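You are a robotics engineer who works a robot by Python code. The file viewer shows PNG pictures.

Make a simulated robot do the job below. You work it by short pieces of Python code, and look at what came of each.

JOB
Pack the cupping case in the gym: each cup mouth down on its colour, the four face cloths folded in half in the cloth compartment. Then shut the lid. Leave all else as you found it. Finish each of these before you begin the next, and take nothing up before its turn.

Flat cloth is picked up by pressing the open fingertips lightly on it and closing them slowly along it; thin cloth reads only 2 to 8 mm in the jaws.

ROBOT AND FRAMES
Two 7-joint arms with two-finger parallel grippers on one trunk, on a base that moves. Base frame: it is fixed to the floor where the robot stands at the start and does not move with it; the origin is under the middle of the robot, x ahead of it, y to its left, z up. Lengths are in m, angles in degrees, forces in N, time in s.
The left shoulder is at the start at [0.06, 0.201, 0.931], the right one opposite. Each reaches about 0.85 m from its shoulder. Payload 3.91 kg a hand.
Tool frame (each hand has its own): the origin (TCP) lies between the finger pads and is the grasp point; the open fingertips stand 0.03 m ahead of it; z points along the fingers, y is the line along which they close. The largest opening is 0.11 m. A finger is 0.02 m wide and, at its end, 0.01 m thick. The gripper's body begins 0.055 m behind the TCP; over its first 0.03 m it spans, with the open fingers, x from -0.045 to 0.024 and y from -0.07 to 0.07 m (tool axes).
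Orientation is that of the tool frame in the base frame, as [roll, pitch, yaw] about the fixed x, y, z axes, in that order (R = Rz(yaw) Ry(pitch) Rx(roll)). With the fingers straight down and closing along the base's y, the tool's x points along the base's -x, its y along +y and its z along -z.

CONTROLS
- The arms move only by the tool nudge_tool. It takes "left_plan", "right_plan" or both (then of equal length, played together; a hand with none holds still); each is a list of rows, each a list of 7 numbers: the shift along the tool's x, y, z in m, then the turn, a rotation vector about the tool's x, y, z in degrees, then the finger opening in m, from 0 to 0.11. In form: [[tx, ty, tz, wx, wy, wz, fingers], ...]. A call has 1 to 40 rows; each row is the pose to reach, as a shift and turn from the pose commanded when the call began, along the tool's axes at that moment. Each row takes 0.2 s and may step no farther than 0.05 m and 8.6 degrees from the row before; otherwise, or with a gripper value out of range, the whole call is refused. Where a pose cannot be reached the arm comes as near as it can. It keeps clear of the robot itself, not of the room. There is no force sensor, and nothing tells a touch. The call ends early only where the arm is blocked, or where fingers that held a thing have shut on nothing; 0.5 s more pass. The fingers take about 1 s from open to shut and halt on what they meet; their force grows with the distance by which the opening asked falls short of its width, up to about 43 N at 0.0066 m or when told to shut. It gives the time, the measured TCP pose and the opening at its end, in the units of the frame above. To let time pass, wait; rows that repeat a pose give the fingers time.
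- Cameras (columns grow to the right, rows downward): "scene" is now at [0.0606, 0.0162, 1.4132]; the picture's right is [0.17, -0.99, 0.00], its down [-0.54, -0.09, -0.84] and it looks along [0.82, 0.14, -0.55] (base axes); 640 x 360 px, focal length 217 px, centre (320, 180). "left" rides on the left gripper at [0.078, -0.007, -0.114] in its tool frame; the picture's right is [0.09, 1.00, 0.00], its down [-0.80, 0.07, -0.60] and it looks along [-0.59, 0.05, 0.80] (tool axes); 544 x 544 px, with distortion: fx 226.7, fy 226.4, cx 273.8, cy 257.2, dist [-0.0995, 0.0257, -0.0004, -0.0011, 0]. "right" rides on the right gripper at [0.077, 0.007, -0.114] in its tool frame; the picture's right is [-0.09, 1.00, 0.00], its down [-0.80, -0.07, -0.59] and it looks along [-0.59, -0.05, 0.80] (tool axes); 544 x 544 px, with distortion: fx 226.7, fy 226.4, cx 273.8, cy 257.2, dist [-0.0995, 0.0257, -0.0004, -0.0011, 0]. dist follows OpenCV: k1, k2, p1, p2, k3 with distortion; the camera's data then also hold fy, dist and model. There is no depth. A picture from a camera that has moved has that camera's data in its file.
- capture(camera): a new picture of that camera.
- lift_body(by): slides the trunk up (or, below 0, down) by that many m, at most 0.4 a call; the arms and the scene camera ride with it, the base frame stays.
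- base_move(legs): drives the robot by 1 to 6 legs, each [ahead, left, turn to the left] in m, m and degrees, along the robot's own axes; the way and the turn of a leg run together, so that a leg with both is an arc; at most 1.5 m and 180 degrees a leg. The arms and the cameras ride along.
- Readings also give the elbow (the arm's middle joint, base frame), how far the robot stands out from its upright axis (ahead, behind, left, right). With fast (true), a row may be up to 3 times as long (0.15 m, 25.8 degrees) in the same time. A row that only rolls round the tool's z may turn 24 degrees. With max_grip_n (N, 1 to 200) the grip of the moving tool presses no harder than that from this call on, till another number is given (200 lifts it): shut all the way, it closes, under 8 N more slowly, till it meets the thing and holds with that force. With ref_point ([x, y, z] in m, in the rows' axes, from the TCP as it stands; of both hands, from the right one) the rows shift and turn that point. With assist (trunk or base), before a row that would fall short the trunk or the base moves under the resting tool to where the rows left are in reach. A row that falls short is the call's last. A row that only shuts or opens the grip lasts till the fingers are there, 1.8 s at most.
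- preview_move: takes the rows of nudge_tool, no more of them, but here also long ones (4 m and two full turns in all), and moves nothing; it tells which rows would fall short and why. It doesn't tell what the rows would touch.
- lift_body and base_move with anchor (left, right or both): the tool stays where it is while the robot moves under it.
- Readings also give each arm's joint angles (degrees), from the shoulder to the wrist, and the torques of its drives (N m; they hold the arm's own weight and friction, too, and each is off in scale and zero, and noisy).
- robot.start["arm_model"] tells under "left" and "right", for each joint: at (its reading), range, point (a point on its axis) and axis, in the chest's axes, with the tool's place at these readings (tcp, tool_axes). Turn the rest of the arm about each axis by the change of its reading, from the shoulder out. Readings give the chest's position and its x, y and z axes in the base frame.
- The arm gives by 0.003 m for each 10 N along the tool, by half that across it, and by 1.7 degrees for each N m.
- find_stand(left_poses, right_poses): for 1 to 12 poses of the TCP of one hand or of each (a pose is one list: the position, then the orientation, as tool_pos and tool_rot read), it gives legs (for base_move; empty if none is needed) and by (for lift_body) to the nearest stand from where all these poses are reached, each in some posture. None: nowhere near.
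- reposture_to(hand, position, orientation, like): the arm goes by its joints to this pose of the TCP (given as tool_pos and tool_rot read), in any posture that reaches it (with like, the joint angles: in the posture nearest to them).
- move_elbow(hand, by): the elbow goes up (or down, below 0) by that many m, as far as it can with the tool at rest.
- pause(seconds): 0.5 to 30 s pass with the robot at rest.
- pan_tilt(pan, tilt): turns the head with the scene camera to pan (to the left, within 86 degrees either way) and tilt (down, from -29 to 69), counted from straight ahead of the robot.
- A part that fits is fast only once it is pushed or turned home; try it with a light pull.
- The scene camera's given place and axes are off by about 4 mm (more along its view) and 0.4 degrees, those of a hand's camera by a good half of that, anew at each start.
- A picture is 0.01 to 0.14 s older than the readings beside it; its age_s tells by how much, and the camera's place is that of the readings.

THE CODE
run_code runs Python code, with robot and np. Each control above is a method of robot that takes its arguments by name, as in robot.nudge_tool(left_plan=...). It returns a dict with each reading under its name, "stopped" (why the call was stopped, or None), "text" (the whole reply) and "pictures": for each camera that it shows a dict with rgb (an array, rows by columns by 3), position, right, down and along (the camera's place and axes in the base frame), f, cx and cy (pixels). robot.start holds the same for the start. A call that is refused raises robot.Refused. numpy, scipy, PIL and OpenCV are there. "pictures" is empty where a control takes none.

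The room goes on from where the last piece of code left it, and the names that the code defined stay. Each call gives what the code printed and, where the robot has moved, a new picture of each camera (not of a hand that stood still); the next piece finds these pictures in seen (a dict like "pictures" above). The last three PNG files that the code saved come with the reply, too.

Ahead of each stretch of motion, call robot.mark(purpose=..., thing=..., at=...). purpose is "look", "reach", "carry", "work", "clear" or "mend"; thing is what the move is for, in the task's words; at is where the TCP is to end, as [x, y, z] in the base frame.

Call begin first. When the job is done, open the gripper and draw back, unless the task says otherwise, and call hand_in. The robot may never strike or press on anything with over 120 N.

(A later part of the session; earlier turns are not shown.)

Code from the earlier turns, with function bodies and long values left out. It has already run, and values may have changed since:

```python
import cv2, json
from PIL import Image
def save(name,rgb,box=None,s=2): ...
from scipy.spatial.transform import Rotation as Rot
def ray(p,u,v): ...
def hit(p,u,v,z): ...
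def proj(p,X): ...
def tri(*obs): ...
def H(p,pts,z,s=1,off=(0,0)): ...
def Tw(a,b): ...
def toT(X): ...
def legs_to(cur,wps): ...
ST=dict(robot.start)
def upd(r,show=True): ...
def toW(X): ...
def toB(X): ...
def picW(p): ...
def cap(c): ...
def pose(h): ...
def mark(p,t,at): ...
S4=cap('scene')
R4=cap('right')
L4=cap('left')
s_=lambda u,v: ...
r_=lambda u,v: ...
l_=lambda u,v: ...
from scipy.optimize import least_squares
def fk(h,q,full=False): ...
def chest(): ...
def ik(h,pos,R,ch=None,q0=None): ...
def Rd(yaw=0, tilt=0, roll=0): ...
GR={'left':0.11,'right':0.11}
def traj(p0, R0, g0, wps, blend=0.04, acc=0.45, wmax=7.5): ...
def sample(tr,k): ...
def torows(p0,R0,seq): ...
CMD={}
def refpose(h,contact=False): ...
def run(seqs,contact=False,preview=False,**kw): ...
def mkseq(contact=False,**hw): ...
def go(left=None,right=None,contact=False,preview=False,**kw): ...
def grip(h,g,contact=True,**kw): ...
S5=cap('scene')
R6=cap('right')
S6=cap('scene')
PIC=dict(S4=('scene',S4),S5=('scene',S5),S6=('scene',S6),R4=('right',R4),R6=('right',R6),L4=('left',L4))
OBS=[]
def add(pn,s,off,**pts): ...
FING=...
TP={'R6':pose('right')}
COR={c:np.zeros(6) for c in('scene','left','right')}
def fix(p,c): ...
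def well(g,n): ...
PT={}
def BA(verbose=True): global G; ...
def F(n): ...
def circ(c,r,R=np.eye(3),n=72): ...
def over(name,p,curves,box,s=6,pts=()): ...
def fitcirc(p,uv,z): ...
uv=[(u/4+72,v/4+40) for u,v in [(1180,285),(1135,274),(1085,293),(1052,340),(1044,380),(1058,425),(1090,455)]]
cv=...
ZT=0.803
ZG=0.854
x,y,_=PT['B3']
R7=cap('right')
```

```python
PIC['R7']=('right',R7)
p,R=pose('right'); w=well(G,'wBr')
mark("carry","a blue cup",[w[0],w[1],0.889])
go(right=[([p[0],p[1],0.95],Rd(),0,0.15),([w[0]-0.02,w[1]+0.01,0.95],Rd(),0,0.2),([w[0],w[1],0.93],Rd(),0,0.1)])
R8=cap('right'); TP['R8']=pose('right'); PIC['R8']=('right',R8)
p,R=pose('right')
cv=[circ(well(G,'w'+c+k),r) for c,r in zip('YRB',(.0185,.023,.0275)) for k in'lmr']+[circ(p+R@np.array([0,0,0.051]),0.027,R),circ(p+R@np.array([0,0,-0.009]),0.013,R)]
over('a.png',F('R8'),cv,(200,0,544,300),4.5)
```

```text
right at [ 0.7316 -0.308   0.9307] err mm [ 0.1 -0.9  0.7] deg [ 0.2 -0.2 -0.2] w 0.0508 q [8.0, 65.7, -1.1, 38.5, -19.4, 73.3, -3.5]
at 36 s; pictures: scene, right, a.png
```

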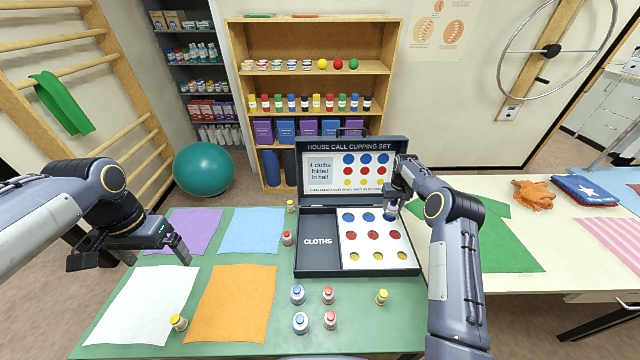

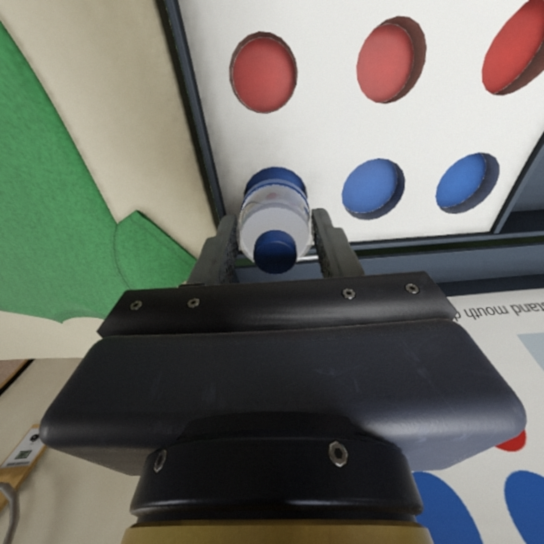

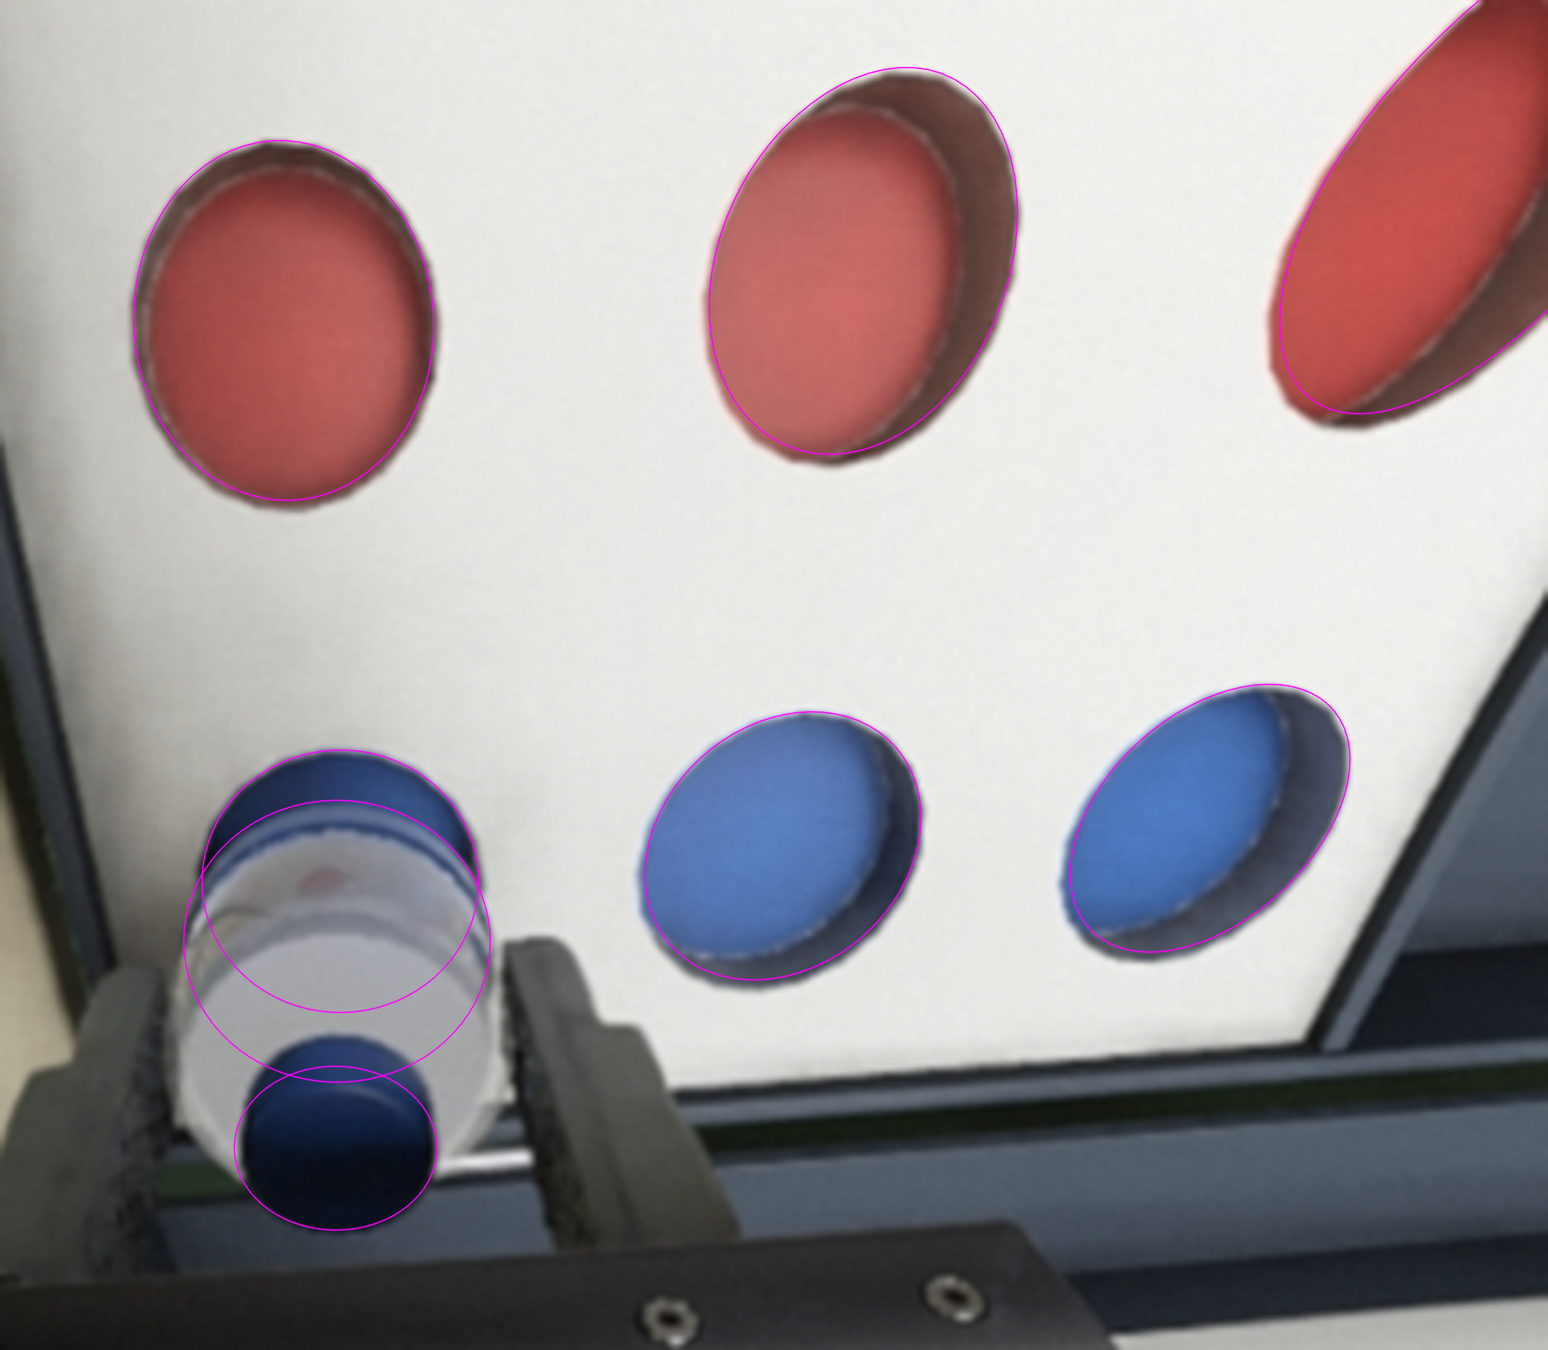

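```python
from scipy.ndimage import map_coordinates, gaussian_filter
def edges(p,c,r,R=np.eye(3),span=0.003,ang=None,sign=1,chan=None,thr=8):
    # sub-pixel edge along the radii of a 3D circle (sign=+1: brighter outside)
    im=np.asarray(p['rgb'],float); g=im.min(2) if chan is None else chan(im)
    out=[]; rr=np.linspace(r-span,r+span,61)
    for t in (np.linspace(0,2*np.pi,48,endpoint=False) if ang is None else ang):
        X=np.array(c)+np.outer(rr,R@np.array([np.cos(t),np.sin(t),0])); uv=proj(p,X)
        if uv.min()<2 or uv[:,0].max()>im.shape[1]-2 or uv[:,1].max()>im.shape[0]-2: continue
        v=map_coordinates(g,[uv[:,1]-0.5,uv[:,0]-0.5],order=3); d=sign*np.gradient(gaussian_filter(v,2))
        i=int(np.argmax(d))
        if 3<i<57 and d[i]*15>thr: out.append(uv[i])
    return np.array(out)
def rfit(p,uv,z):
    uv=np.array(uv)
    for _ in range(3):
        c,r,s=fitcirc(p,uv,z); e=np.array([abs(np.linalg.norm(hit(p,u,v,z)[:2]-c)-r) for u,v in uv]); uv=uv[e<max(2*s,0.0002)]
    return c,r,s,len(uv)
WR=dict(Y=.019,R=.0235,B=.028)
def addwells(pn,names):
    p=F(pn)
    for n in names:
        c,r,s,k=rfit(p,edges(p,well(G,n),WR[n[1]]),G[2]); print(n,c,((c-well(G,n)[:2])*1000).round(1),round(r,4),round(s,5),k)
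        u,v=proj(p,[*c,G[2]])[0]; OBS[:]=[o for o in OBS if o[:2]!=(pn,n)]; OBS.append((pn,n,u,v))
addwells('R8',['wRr','wRm','wRl','wBm','wBl'])
addwells('L4',['wYl','wYm','wRl','wRm','wBl','wBm','wBr'])
add('R7',1,(0,0),R1=(457,181.5))
BA()
# cup rim in the hand (picture R7)
p,R=TP['R7']; uv=[(u/6+180,v/6+130) for u,v in [(372,460),(400,390),(465,325),(570,294),(670,318),(740,385),(775,455)]]
print('rim',fitcirc(F('R7'),uv,0.803),p+R@np.array([0,0,0.051]))
q=F('R8'); print('well near arc',rfit(q,edges(q,well(G,'wBr'),.028,ang=np.radians(np.linspace(105,255,30))),G[2]),well(G,'wBr'))
for z in (0.834,0.837,0.84):
    uv=[(u/4.5+200,v/4.5) for u,v in [(855,105),(925,140),(960,240),(940,340),(880,425),(800,122)]]; print(z,fitcirc(q,uv,z),well(G,'wRm'))
```

```text
wRr [ 0.6407 -0.3073] [0.9 0.1] 0.0236 9e-05 46
wRm [ 0.6407 -0.2194] [ 1.1 -0.1] 0.0235 9e-05 47
wRl [ 0.6408 -0.1318] [ 1.5 -0.6] 0.0234 9e-05 24
wBm [ 0.7327 -0.2194] [ 1.3 -0.3] 0.0284 0.00012 44
wBl [ 0.7325 -0.1316] [ 1.4 -0.7] 0.0283 0.00011 42
wYl [ 0.5489 -0.1319] [ 1.3 -0.5] 0.0183 0.00026 46
wYm [ 0.5492 -0.22  ] [ 1.4 -0.5] 0.0182 0.00031 42
wRl [ 0.6407 -0.1315] [ 1.4 -0.4] 0.023 0.00031 42
wRm [ 0.6411 -0.2198] [ 1.6 -0.5] 0.0231 0.00036 42
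wBl [ 0.7322 -0.1313] [ 1.1 -0.3] 0.0277 0.00042 43
wBm [ 0.7328 -0.2194] [ 1.5 -0.3] 0.0279 0.00032 44
wBr [ 0.7336 -0.3076] [ 2.  -0.4] 0.0281 0.0003 38
scene [ 2.7  2.6 -3.9] [-0.18  0.18  0.4 ]
left [-1.4 -0.6  0.6] [0.2  0.08 0.22]
right [ 0.7  0.9 -0.6] [ 0.25 -0.32 -0.12]
grid [ 0.6402 -0.2193  0.8511  0.0022  0.0922  0.0882] [0.5485 0.3445 0.9256 1.3656 0.198  0.1966] rms 0.6691604175027315
B1 [0.3448 0.0576 0.8626] [0.6 0.6 1. ]
B2 [0.4279 0.0721 0.8628] [0.7 0.5 1. ]
B3 [ 0.3898 -0.1242  0.8631] [0.6 0.4 1.1]
R1 [ 0.3512 -0.0329  0.864 ] [0.6 0.5 1. ]
R2 [ 0.4233 -0.0297  0.8624] [0.7 0.4 1. ]
R3 [0.6448 0.1272 0.8646] [5.2 1.4 5.8]
Y1 [ 0.4126 -0.2042  0.8633] [1.3 1.2 2.7]
Y3 [0.8022 0.1272 0.8782] [7.3 1.6 6.3]
cFL [0.4898 0.0878 0.8584] [1.6 1.4 2. ]
cFR [ 0.4913 -0.3574  0.8598] [2.7 3.5 3.5]
  res ('R6', 'R1') [ 2.837  -2.1904]
  res ('R7', 'R1') [-1.4469  2.5316]
rim (array([ 0.3896, -0.1248]), np.float64(0.026718477589384188), np.float64(0.0002699799314562519)) [ 0.3887 -0.1252  0.8027]
well near arc (array([ 0.7326, -0.3073]), np.float64(0.028351055691729986), np.float64(8.439176734406311e-05), 27) [ 0.7326 -0.3072  0.8511]
0.834 (array([ 0.6397, -0.2188]), np.float64(0.02344921404160872), np.float64(0.00018176885330574799)) [ 0.6402 -0.2193  0.8511]
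0.837 (array([ 0.6399, -0.22  ]), np.float64(0.023116694920536023), np.float64(0.0001791912991398867)) [ 0.6402 -0.2193  0.8511]
0.84 (array([ 0.6402, -0.2212]), np.float64(0.022784175799453427), np.float64(0.0001766137449739951)) [ 0.6402 -0.2193  0.8511]
at 36 s; pictures: none, as the robot has not moved
```

```python
w=well(G,'wBr'); t=np.array([w[0]-0.0009,w[1]-0.0004,0.8868])
go(right=[(t+[0,0,0.02],Rd(),0,0.05,0.005),(t,Rd(),0,0.03)])
def chk(h,r,name='a.png',box=(190,130,370,300)):
    q=fix(cap(h),h); p,R=pose(h)
    over(name,q,[circ(p+R@np.array([0,0,0.051]),r,R),circ(p+R@np.array([0,0,-0.009]),0.013,R)],box,5); return q
q=chk('right',0.0267)
```

```text
right at [ 0.7314 -0.3076  0.8894] err mm [-0.3  0.1  2.6] deg [ 0.1 -0.2  0.1] w 0.0508 q [9.2, 69.3, -1.4, 38.7, -19.5, 69.4, -3.7]
at 37 s; pictures: scene, right, a.png
```

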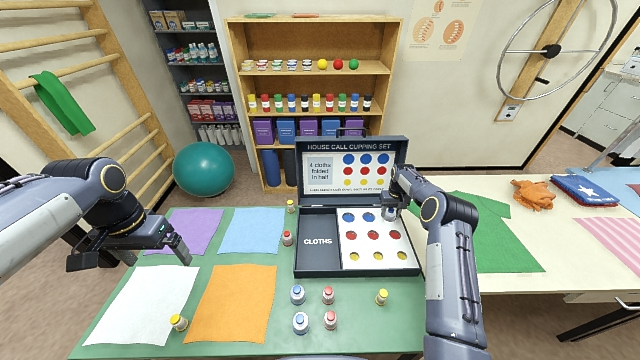

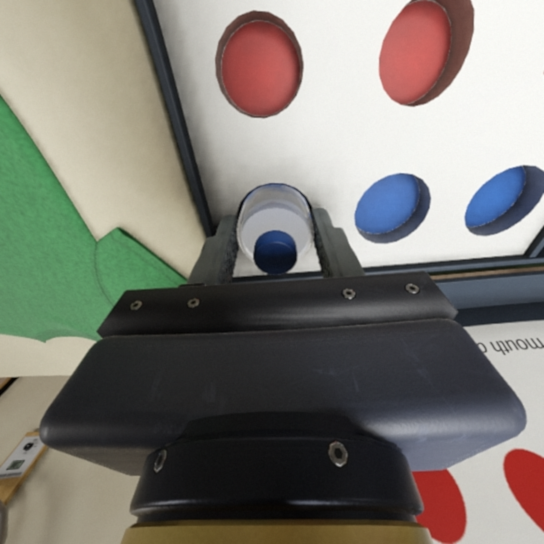

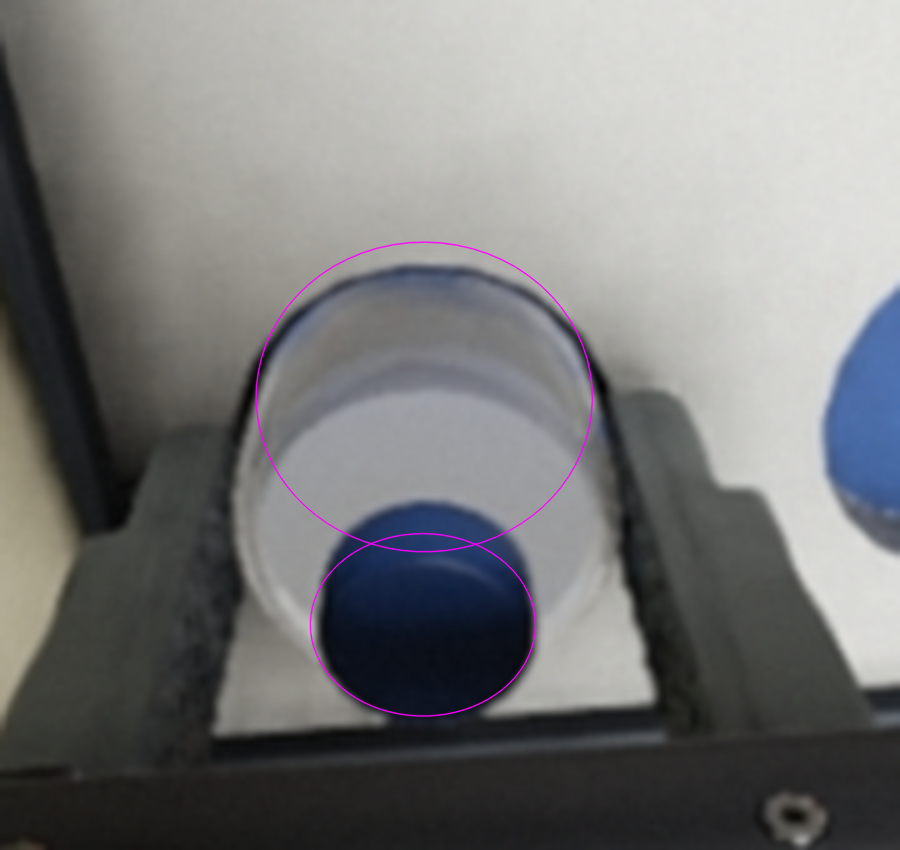

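```python
RR=dict(Y=.0177,R=.022,B=.0267); OPEN=dict(Y=.05,R=.058,B=.068)
def release(h,g):
    p,R=pose(h); run({h:[(CMD[h][0]+[0,0,0.001],CMD[h][1],g)]*1},True)
def fetch(h,n,name,zs=0.965):
    p,R=pose(h); x,y=PT[n][:2]; g=OPEN[n[0]]
    mark("reach",name,[x,y,ZG])
    go(**{h:[([p[0],p[1],zs+0.015],R,GR[h],0.15,0.03),([x,y,zs+0.015],Rd(),g,0.22,0.05),([x,y,0.90],Rd(),g,0.15,0),([x,y,ZG],Rd(),g,0.08)]})
def inhand(h,col,show='a.png'):
    q=fix(cap(h),h); p,R=pose(h); c0=p+R@np.array([0,0,p[2]-ZT]); c0[2]=ZT
    uv=edges(q,c0,RR[col],span=0.005,ang=np.radians(np.linspace(125,235,30)),chan=lambda im:im[...,1],thr=4)
    X=np.array([hit(q,u,v,ZT)[:2] for u,v in uv])
    s=least_squares(lambda c:(np.linalg.norm(X-c,axis=1)-RR[col])/0.0003,c0[:2],loss='soft_l1')
    c=np.array([*s.x,ZT]); off=R.T@(c-p)
    print('in hand (tool)',(off*1000).round(1),'n',len(uv),'res',np.median(abs(s.fun)).round(2),'free',fitcirc(q,uv,ZT)[1])
    if show: over(show,q,[circ(c,RR[col]),circ(c+[0,0,0.060],0.013)],(190,130,370,300),5)
    return off,q
mark("clear","a blue cup",pose('right')[0]+[0,0,0.08])
release('right',0.068)
fetch('right','B2','a blue cup')
grip('right',0.0)
off,q=inhand('right','B')
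```

```text
right at [ 0.7315 -0.3077  0.8874] err mm [-0.2 -0.1 -0.4] deg [ 0.1 -0.1  0.2] w 0.0679 q [9.2, 69.5, -1.5, 38.7, -19.6, 69.2, -3.7]
right at [0.4287 0.0739 0.8549] err mm [0.7 1.8 0.9] deg [-0.1  0.  -0.4] w 0.0679 q [-40.9, 61.8, -2.5, 102.0, -25.7, 31.7, 63.2]
right at [0.4284 0.0737 0.8545] err mm [0.5 1.6 0.5] deg [-0.3  0.3  0. ] w 0.0513 q [-40.7, 62.0, -2.4, 101.8, -25.7, 32.2, 62.7]
in hand (tool) [-0.4  0.1 51.5] n 30 res 0.22 free 0.027063133628139082
at 45 s; pictures: scene, right, a.png
```

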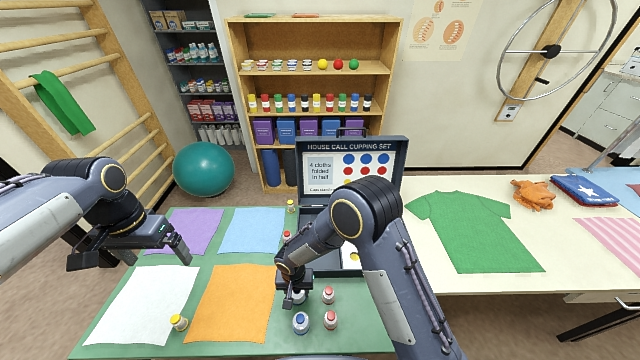

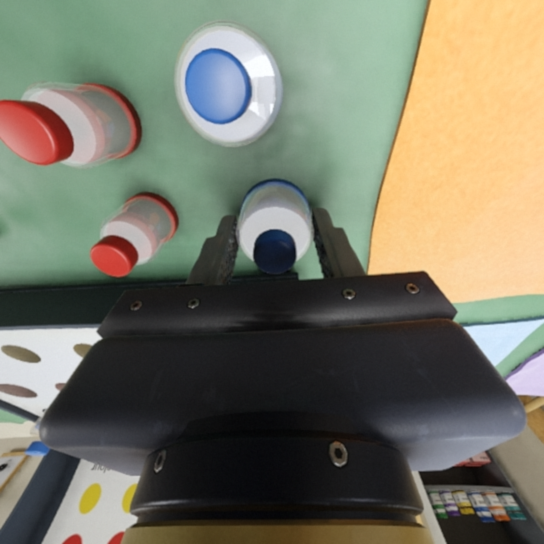

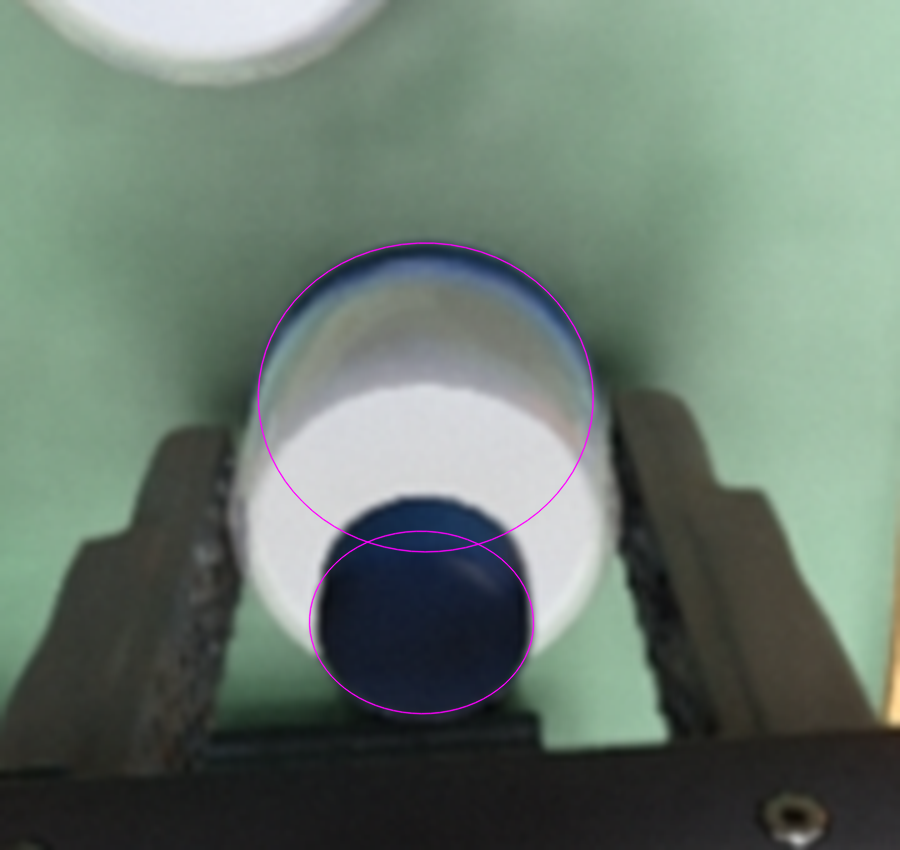

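```python
ZW=0.8375
def place(h,wn,off,name,R=None,zs=0.99,via=None):
    R=Rd() if R is None else R
    p,R0=pose(h); w=well(G,wn); t=np.array([w[0],w[1],ZW])-R@off; dz=zs-0.051
    mark("carry",name,t)
    up=zs-0.051-ZT
    wps=[(p+[0,0,up],R0,0,0.15,0.03)]+(via or [])+[(t+[0,0,dz-ZW],R,0,0.22,0.04),(t+[0,0,0.024],R,0,0.12)]
    go(**{h:wps})
    p,Rm=pose(h); print('rim over well, mm',((p+Rm@off-w)*1000).round(1))
    go(**{h:[(t+[0,0,0.014],R,0,0.04,0.002),(t,R,0,0.035)]})
    p,Rm=pose(h); print('rim in well, mm',((p+Rm@off-w)*1000).round(1))
    q=fix(cap(h),h); over('a.png',q,[circ(p+Rm@off+[0,0,0.06],0.013),circ(w,WR[wn[1]])],(170,110,390,300),4); return q
q=place('right','wBm',off,'a blue cup',zs=0.96)
```

```text
right at [ 0.7315 -0.2203  0.9131] err mm [-0.5 -1.1  0.1] deg [ 0.2 -0.2  0. ] w 0.0513 q [1.4, 67.6, 0.7, 43.7, -21.9, 69.4, 6.3]
rim over well, mm [-0.3 -0.9 10.5]
right at [ 0.7315 -0.2191  0.8904] err mm [-0.4  0.1  1.4] deg [ 0.2 -0.2 -0.1] w 0.0513 q [2.0, 69.7, 0.4, 43.6, -22.0, 67.3, 6.4]
rim in well, mm [ -0.3   0.2 -12.2]
at 50 s; pictures: scene, right, a.png
```

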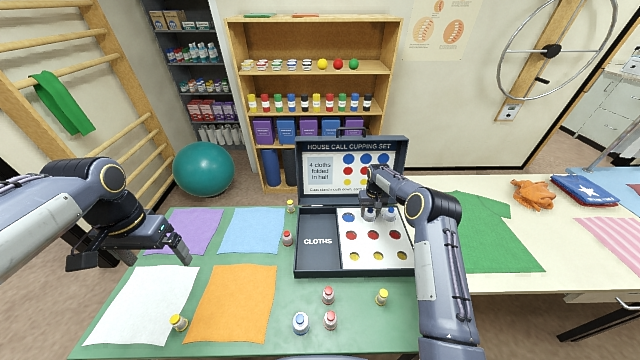

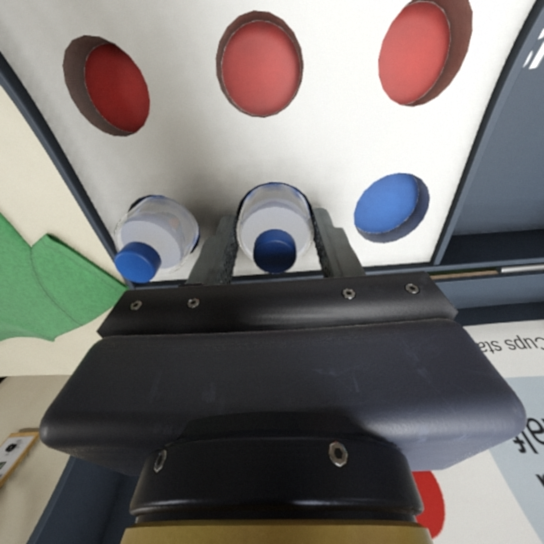

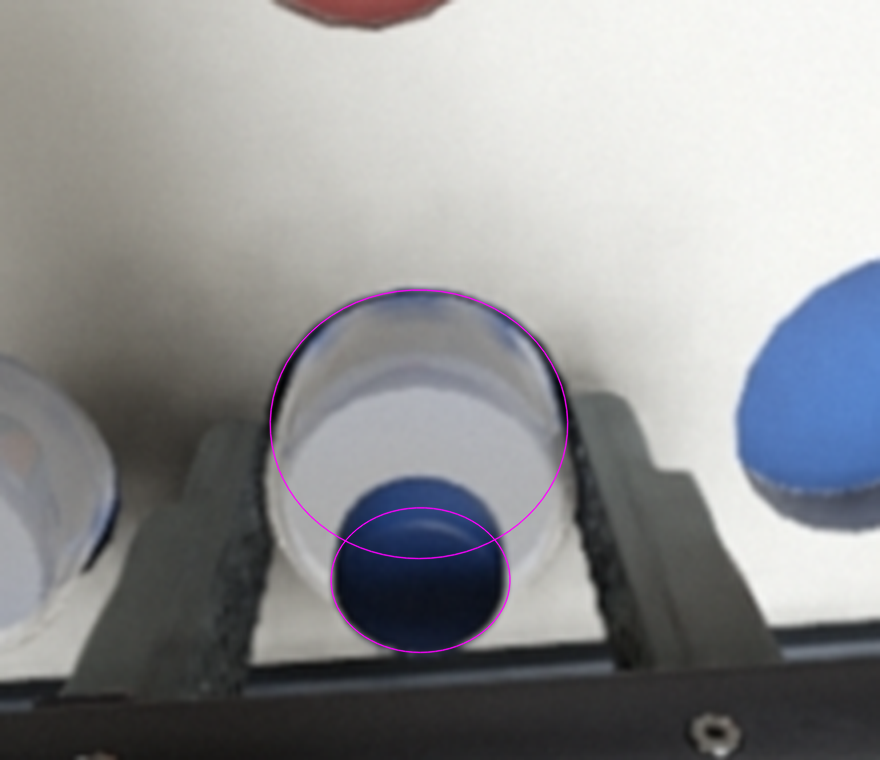

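```python
mark("clear","a blue cup",pose('right')[0]+[0,0,0.08])
release('right',0.066)
fetch('right','B1','a blue cup')
grip('right',0.0)
off,q=inhand('right','B',show='b.png')
assert abs(ST['right_gripper_width']-0.051)<0.003 and abs(off[0])<0.004
q=place('right','wBl',off,'a blue cup',zs=0.96)
```

```text
right at [ 0.7315 -0.2191  0.8902] err mm [-0.4  0.1  0.2] deg [ 0.1 -0.1 -0.1] w 0.0664 q [1.9, 69.7, 0.3, 43.5, -22.0, 67.4, 6.4]
right at [0.3448 0.0579 0.8543] err mm [0.  0.4 0.3] deg [-0.1  0.  -0.1] w 0.0664 q [-50.1, 58.8, -4.4, 116.9, -27.5, 21.5, 74.2]
right at [0.3452 0.0576 0.8537] err mm [ 0.4  0.  -0.3] deg [-0.2 -0.1 -0.1] w 0.0517 q [-50.3, 58.9, -4.6, 117.0, -27.5, 21.3, 74.3]
in hand (tool) [-0.2  0.1 50.7] n 30 res 0.07 free 0.026675081712038994
right at [ 0.7319 -0.1316  0.9106] err mm [-0.2 -0.6 -1.6] deg [-0.2  0.2 -0.1] w 0.0517 q [-6.3, 71.9, 1.2, 41.1, -22.5, 70.9, 14.5]
rim over well, mm [-0.4 -0.8  8.8]
right at [ 0.7331 -0.1304  0.8895] err mm [1.1 0.6 1.3] deg [ 0.3  0.2 -0.1] w 0.0517 q [-5.5, 74.1, 1.2, 40.4, -22.3, 69.2, 14.3]
rim in well, mm [  0.9   0.9 -12.3]
at 63 s; pictures: scene, right, b.png, a.png
```

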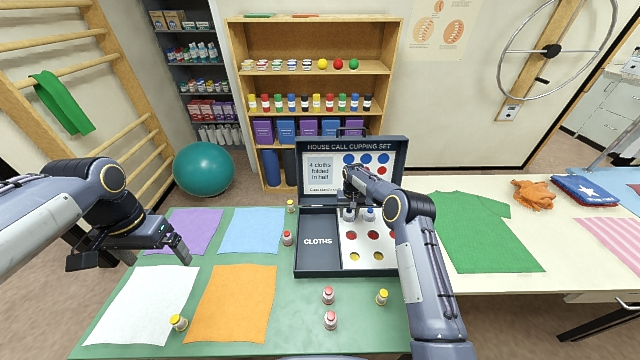

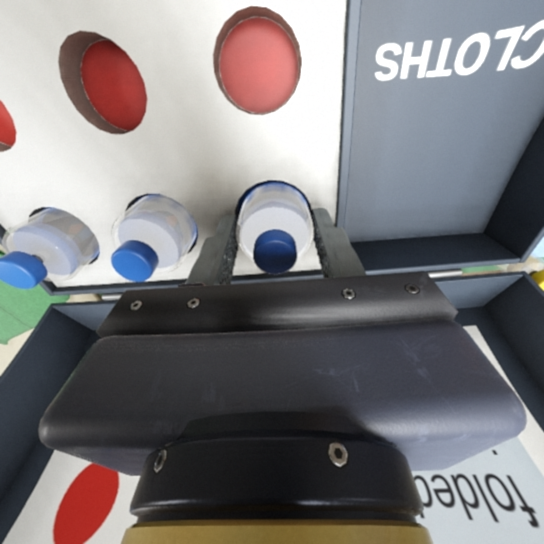

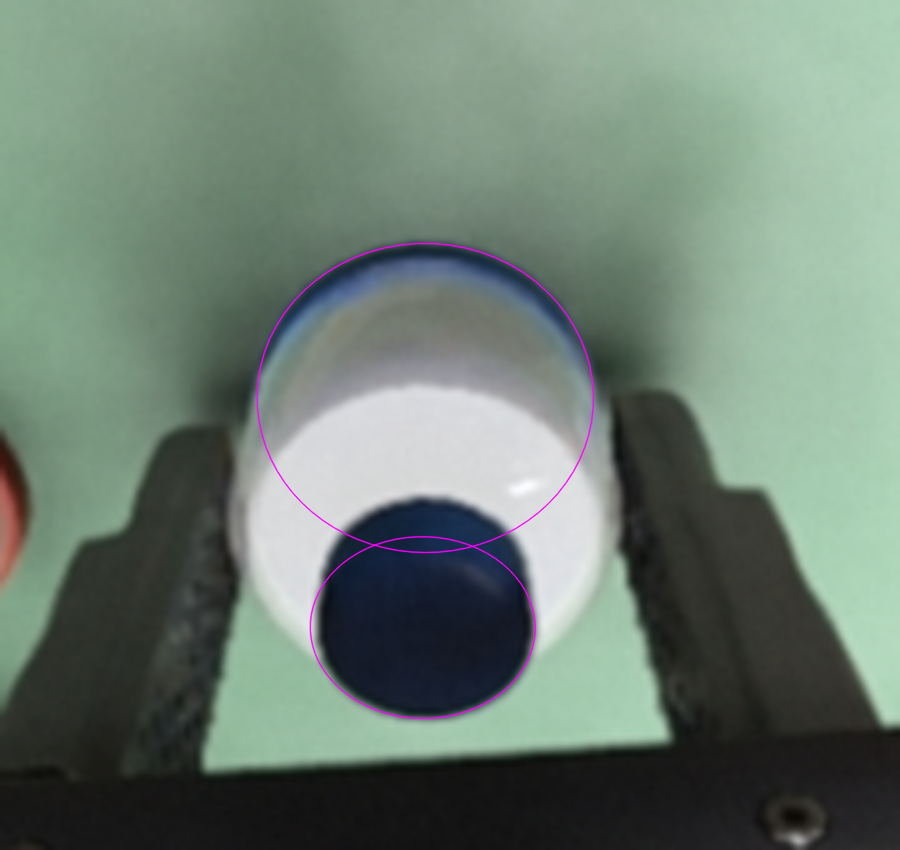

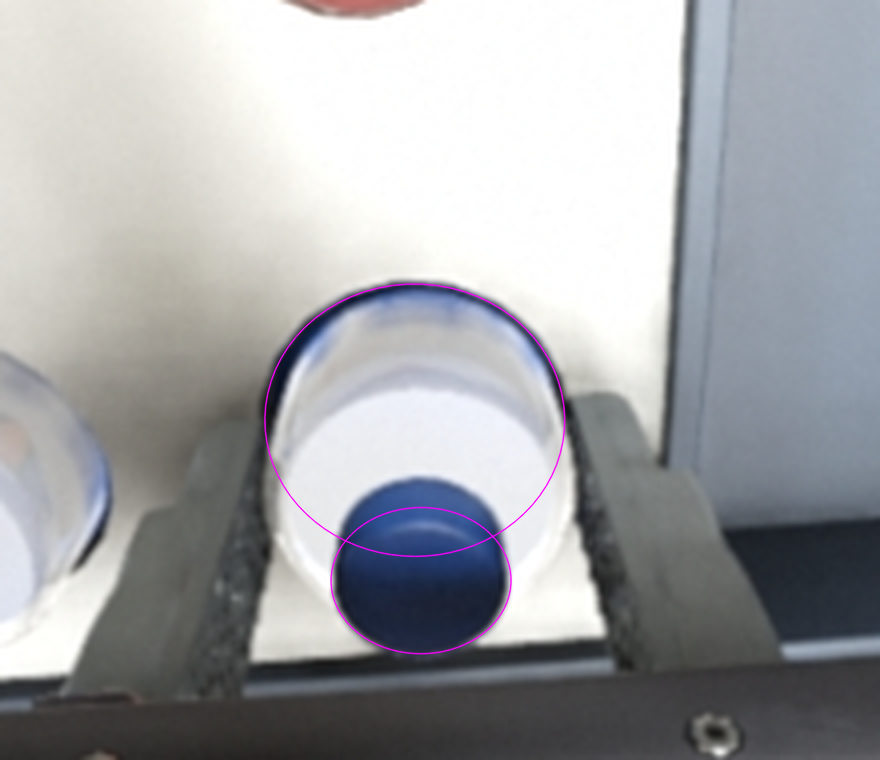

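```python
mark("clear","a blue cup",pose('right')[0]+[0,0,0.08])
release('right',0.066)
fetch('right','R2','a red cup')
grip('right',0.0)
off,q=inhand('right','R',show='b.png')
assert abs(ST['right_gripper_width']-0.042)<0.003 and abs(off[0])<0.004
q=place('right','wRr',off,'a red cup',zs=0.955)
```

```text
right at [ 0.7332 -0.1307  0.8896] err mm [1.1 0.3 0.4] deg [0.3 0.2 0.4] w 0.0657 q [-5.5, 74.1, 1.2, 40.4, -22.4, 69.3, 13.8]
right at [ 0.4229 -0.0276  0.8523] err mm [-0.5  2.1 -1.7] deg [-0.  -0.2 -0.4] w 0.0597 q [-32.4, 54.1, -7.2, 116.1, -32.8, 22.5, 59.4]
right at [ 0.4231 -0.0278  0.8532] err mm [-0.2  1.9 -0.8] deg [-0.1  0.  -0.4] w 0.0417 q [-32.1, 54.0, -6.9, 115.9, -32.6, 23.1, 59.0]
in hand (tool) [-0.5  0.3 50.2] n 30 res 0.26 free 0.02156248697229828
right at [ 0.6406 -0.307   0.9116] err mm [ 0.8  0.7 -0.1] deg [ 0.1 -0.2  0.2] w 0.0416 q [10.4, 50.6, -0.1, 72.6, -24.0, 55.2, 2.5]
rim over well, mm [ 1.   0.8 10.3]
right at [ 0.6395 -0.3081  0.8888] err mm [-0.4 -0.5  1.1] deg [ 0.  -0.2  0.2] w 0.0416 q [11.1, 52.8, -0.5, 72.9, -24.4, 52.5, 2.6]
rim in well, mm [ -0.2  -0.5 -12.5]
at 74 s; pictures: scene, right, b.png, a.png
```

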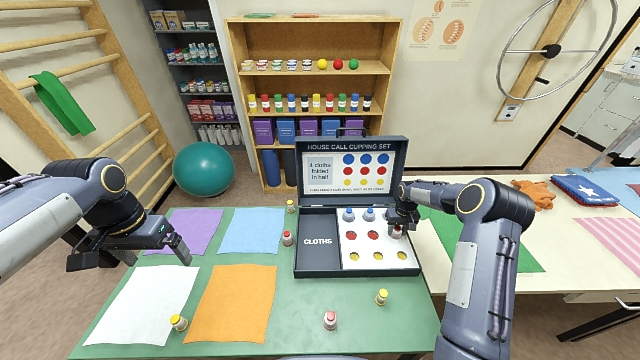

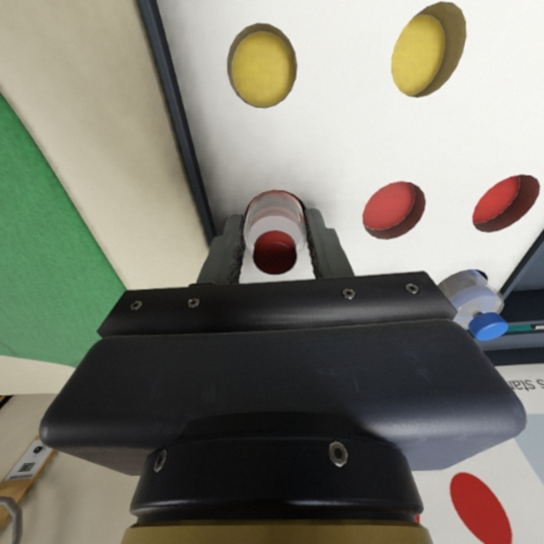

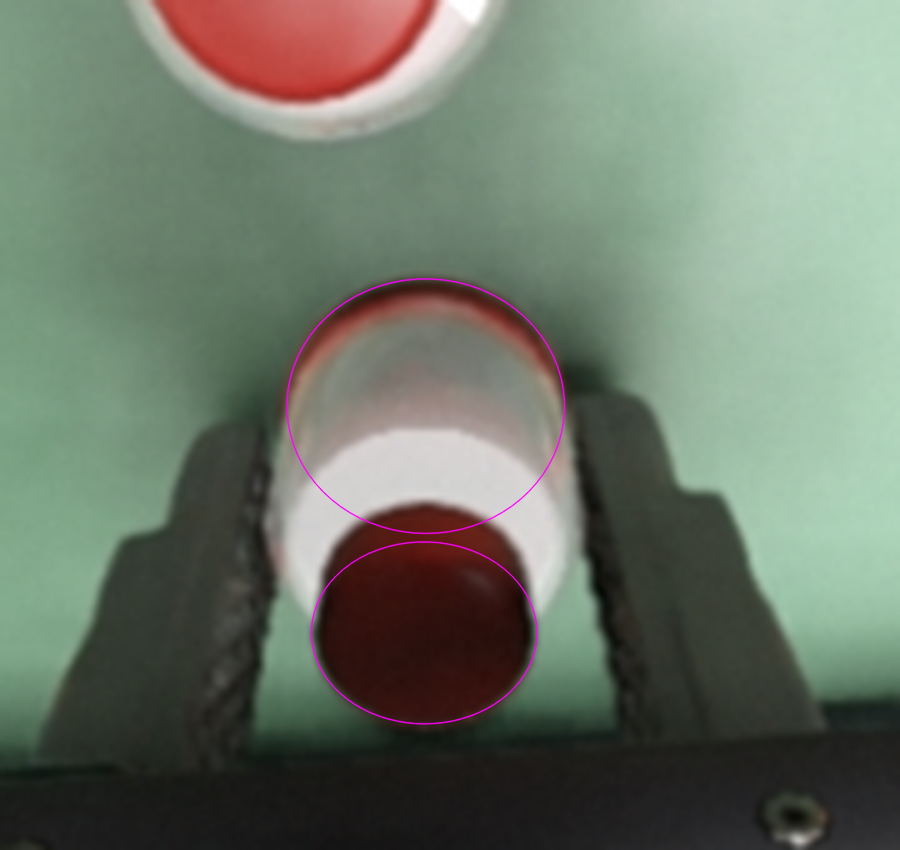

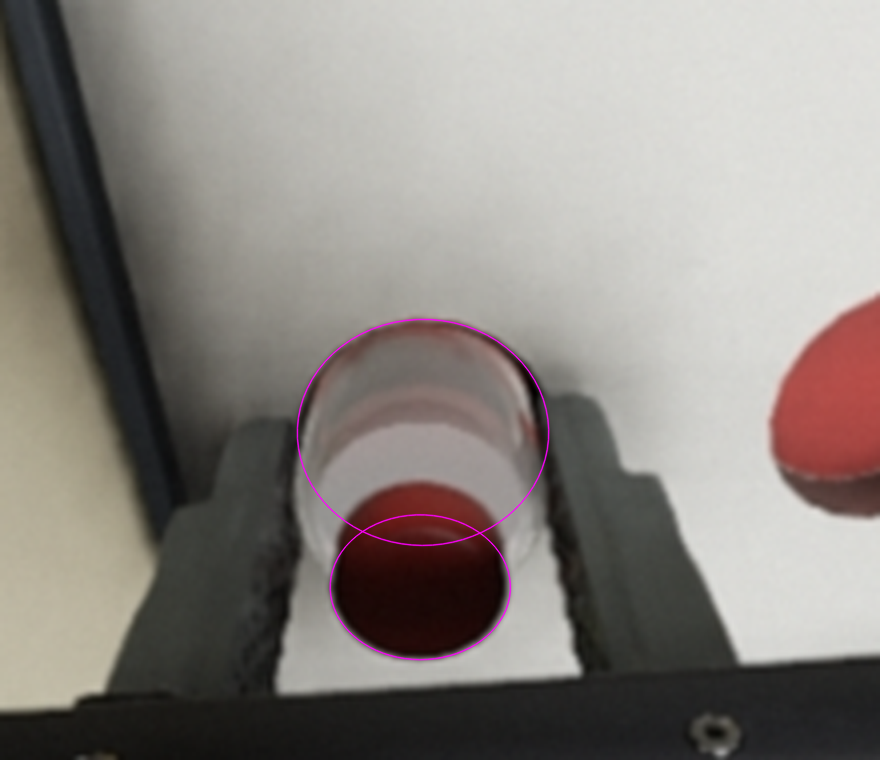

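```python
PIC['R9']=('right',cap('right')); addwells('R9',['wYr','wYm','wRm','wRl'])
mark("clear","a red cup",pose('right')[0]+[0,0,0.08])
release('right',0.058)
fetch('right','R1','a red cup',zs=0.95)
grip('right',0.0)
off,q=inhand('right','R',show='b.png')
assert abs(ST['right_gripper_width']-0.042)<0.003 and abs(off[0])<0.004
q=place('right','wRm',off,'a red cup',zs=0.95)
```

```text
wYr [ 0.5482 -0.3072] [0.  0.4] 0.0188 8e-05 48
wYm [ 0.5481 -0.2188] [0.1 0.7] 0.0188 9e-05 39
wRm [ 0.6405 -0.2186] [0.3 0.7] 0.0236 0.00011 45
wRl [ 0.6402 -0.1305] [0.2 0.6] 0.0234 0.00013 38
right at [ 0.6392 -0.3081  0.8888] err mm [-0.6 -0.4  0.1] deg [ 0.  -0.1  0.2] w 0.0576 q [11.1, 52.8, -0.6, 72.9, -24.4, 52.5, 2.6]
right at [ 0.3529 -0.0314  0.8544] err mm [1.7 1.6 0.4] deg [-0.1  0.3 -0.4] w 0.0576 q [-40.8, 52.7, -9.4, 127.8, -37.8, 14.6, 72.2]
right at [ 0.3527 -0.0313  0.8548] err mm [1.6 1.6 0.8] deg [ 0.2  0.1 -0.4] w 0.0415 q [-41.1, 52.6, -9.8, 128.1, -37.9, 13.9, 72.3]
in hand (tool) [ 0.9  0.  51.8] n 30 res 0.15 free 0.022058731111704963
right at [ 0.6416 -0.2186  0.9135] err mm [0.5 0.7 0.2] deg [-0.3  0.1  0.2] w 0.0415 q [2.7, 52.5, 2.7, 75.3, -27.7, 55.2, 15.0]
rim over well, mm [ 0.4  0.4 10.6]
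right at [ 0.6413 -0.2196  0.8908] err mm [ 0.2 -0.3  1.5] deg [ 0.2 -0.4  0.1] w 0.0415 q [3.7, 54.5, 2.3, 75.8, -28.0, 51.8, 15.0]
rim in well, mm [  0.6  -0.2 -12.1]
at 86 s; pictures: scene, right, b.png, a.png
```

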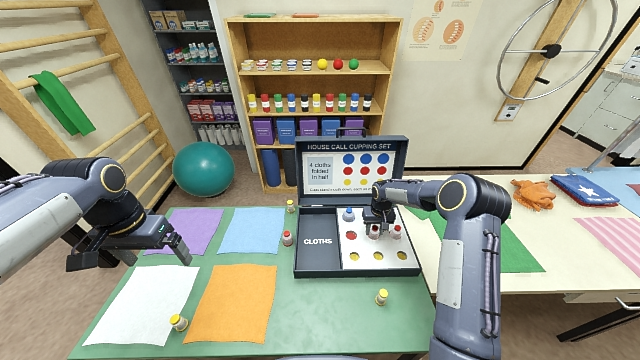

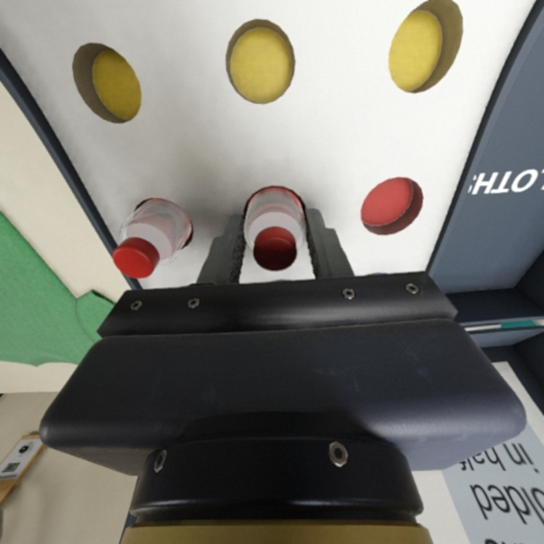

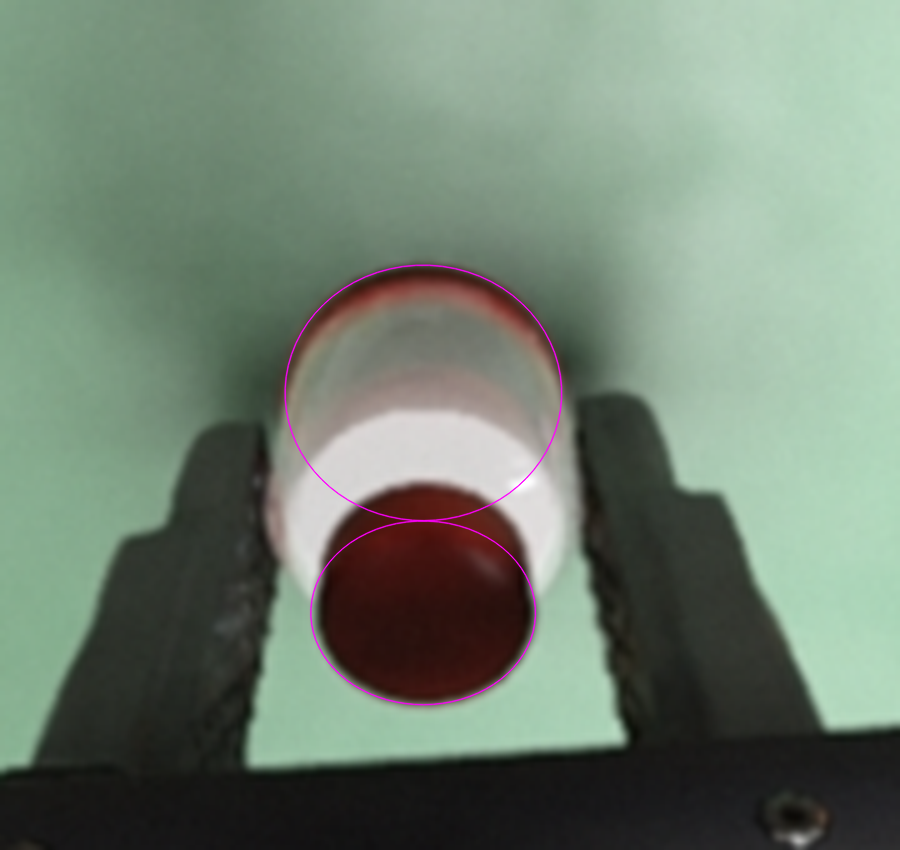

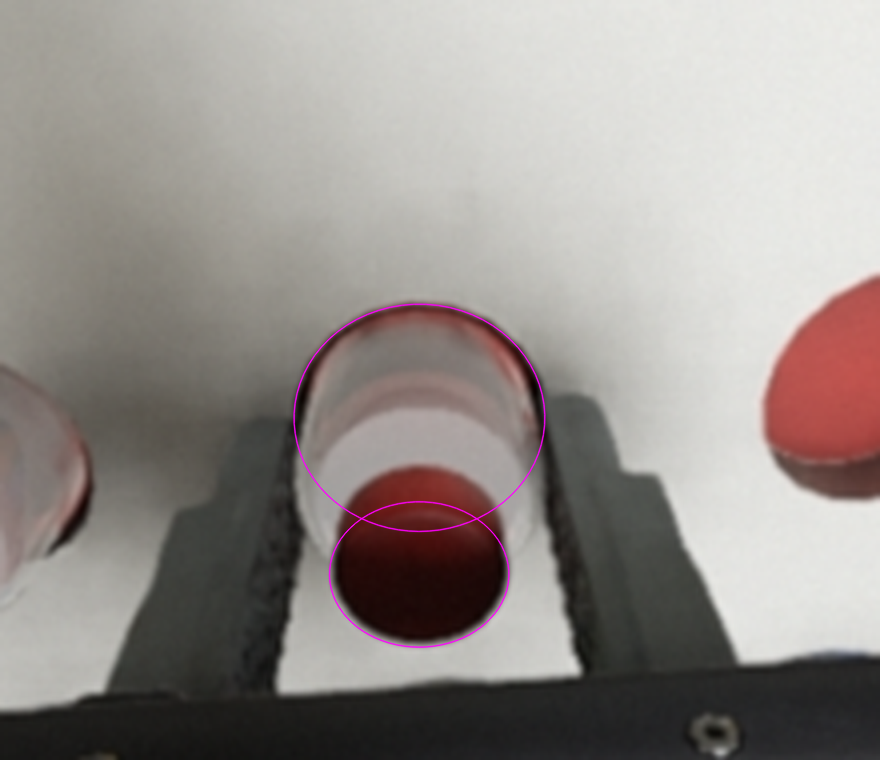

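```python
PIC['R10']=('right',cap('right')); addwells('R10',['wYr','wYm','wYl','wRl'])
mark("clear","a red cup",pose('right')[0]+[0,0,0.08])
release('right',0.056)
RR['Y']=0.0173
fetch('right','Y1','a yellow cup',zs=0.945)
grip('right',0.0)
off,q=inhand('right','Y',show='b.png')
assert abs(ST['right_gripper_width']-0.032)<0.004 and abs(off[0])<0.004
q=place('right','wYr',off,'a yellow cup',zs=0.945)
```

```text
wYr [ 0.5482 -0.3077] [-0. -0.] 0.0188 7e-05 47
wYm [ 0.5481 -0.2193] [0.1 0.2] 0.0187 8e-05 48
wYl [ 0.5479 -0.1312] [0.1 0.1] 0.0187 8e-05 37
wRl [ 0.6399 -0.1311] [-0.1  0. ] 0.0235 9e-05 45
right at [ 0.641  -0.2191  0.8898] err mm [-0.   0.2 -0.5] deg [ 0.2 -0.3  0.1] w 0.0555 q [3.6, 54.6, 2.3, 75.8, -28.0, 51.8, 15.0]
right at [ 0.4126 -0.2036  0.8556] err mm [-0.   0.6  1.6] deg [0.1 0.2 0.1] w 0.0515 q [-6.3, 40.5, -11.7, 127.1, -45.9, 17.2, 41.4]
right at [ 0.4122 -0.2035  0.8559] err mm [-0.4  0.7  1.9] deg [ 0.   0.2 -0. ] w 0.0315 q [-6.6, 40.5, -11.9, 127.2, -45.8, 17.2, 41.6]
in hand (tool) [-0.2 -0.8 52.9] n 30 res 1.66 free 0.025108470434952006
right at [ 0.5483 -0.3076  0.9139] err mm [ 0.3 -0.7 -0.5] deg [ 0.   0.2 -0. ] w 0.0315 q [12.2, 38.5, -0.7, 96.0, -27.9, 44.5, 6.8]
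rim over well, mm [ 0.1 -0.7  9.9]
right at [ 0.5485 -0.3071  0.8914] err mm [ 0.5 -0.3  1. ] deg [ 0.  -0.4  0.1] w 0.0315 q [13.4, 41.1, -0.3, 96.4, -29.9, 41.1, 8.3]
rim in well, mm [  0.8  -0.3 -12.6]
at 95 s; pictures: scene, right, b.png, a.png
```

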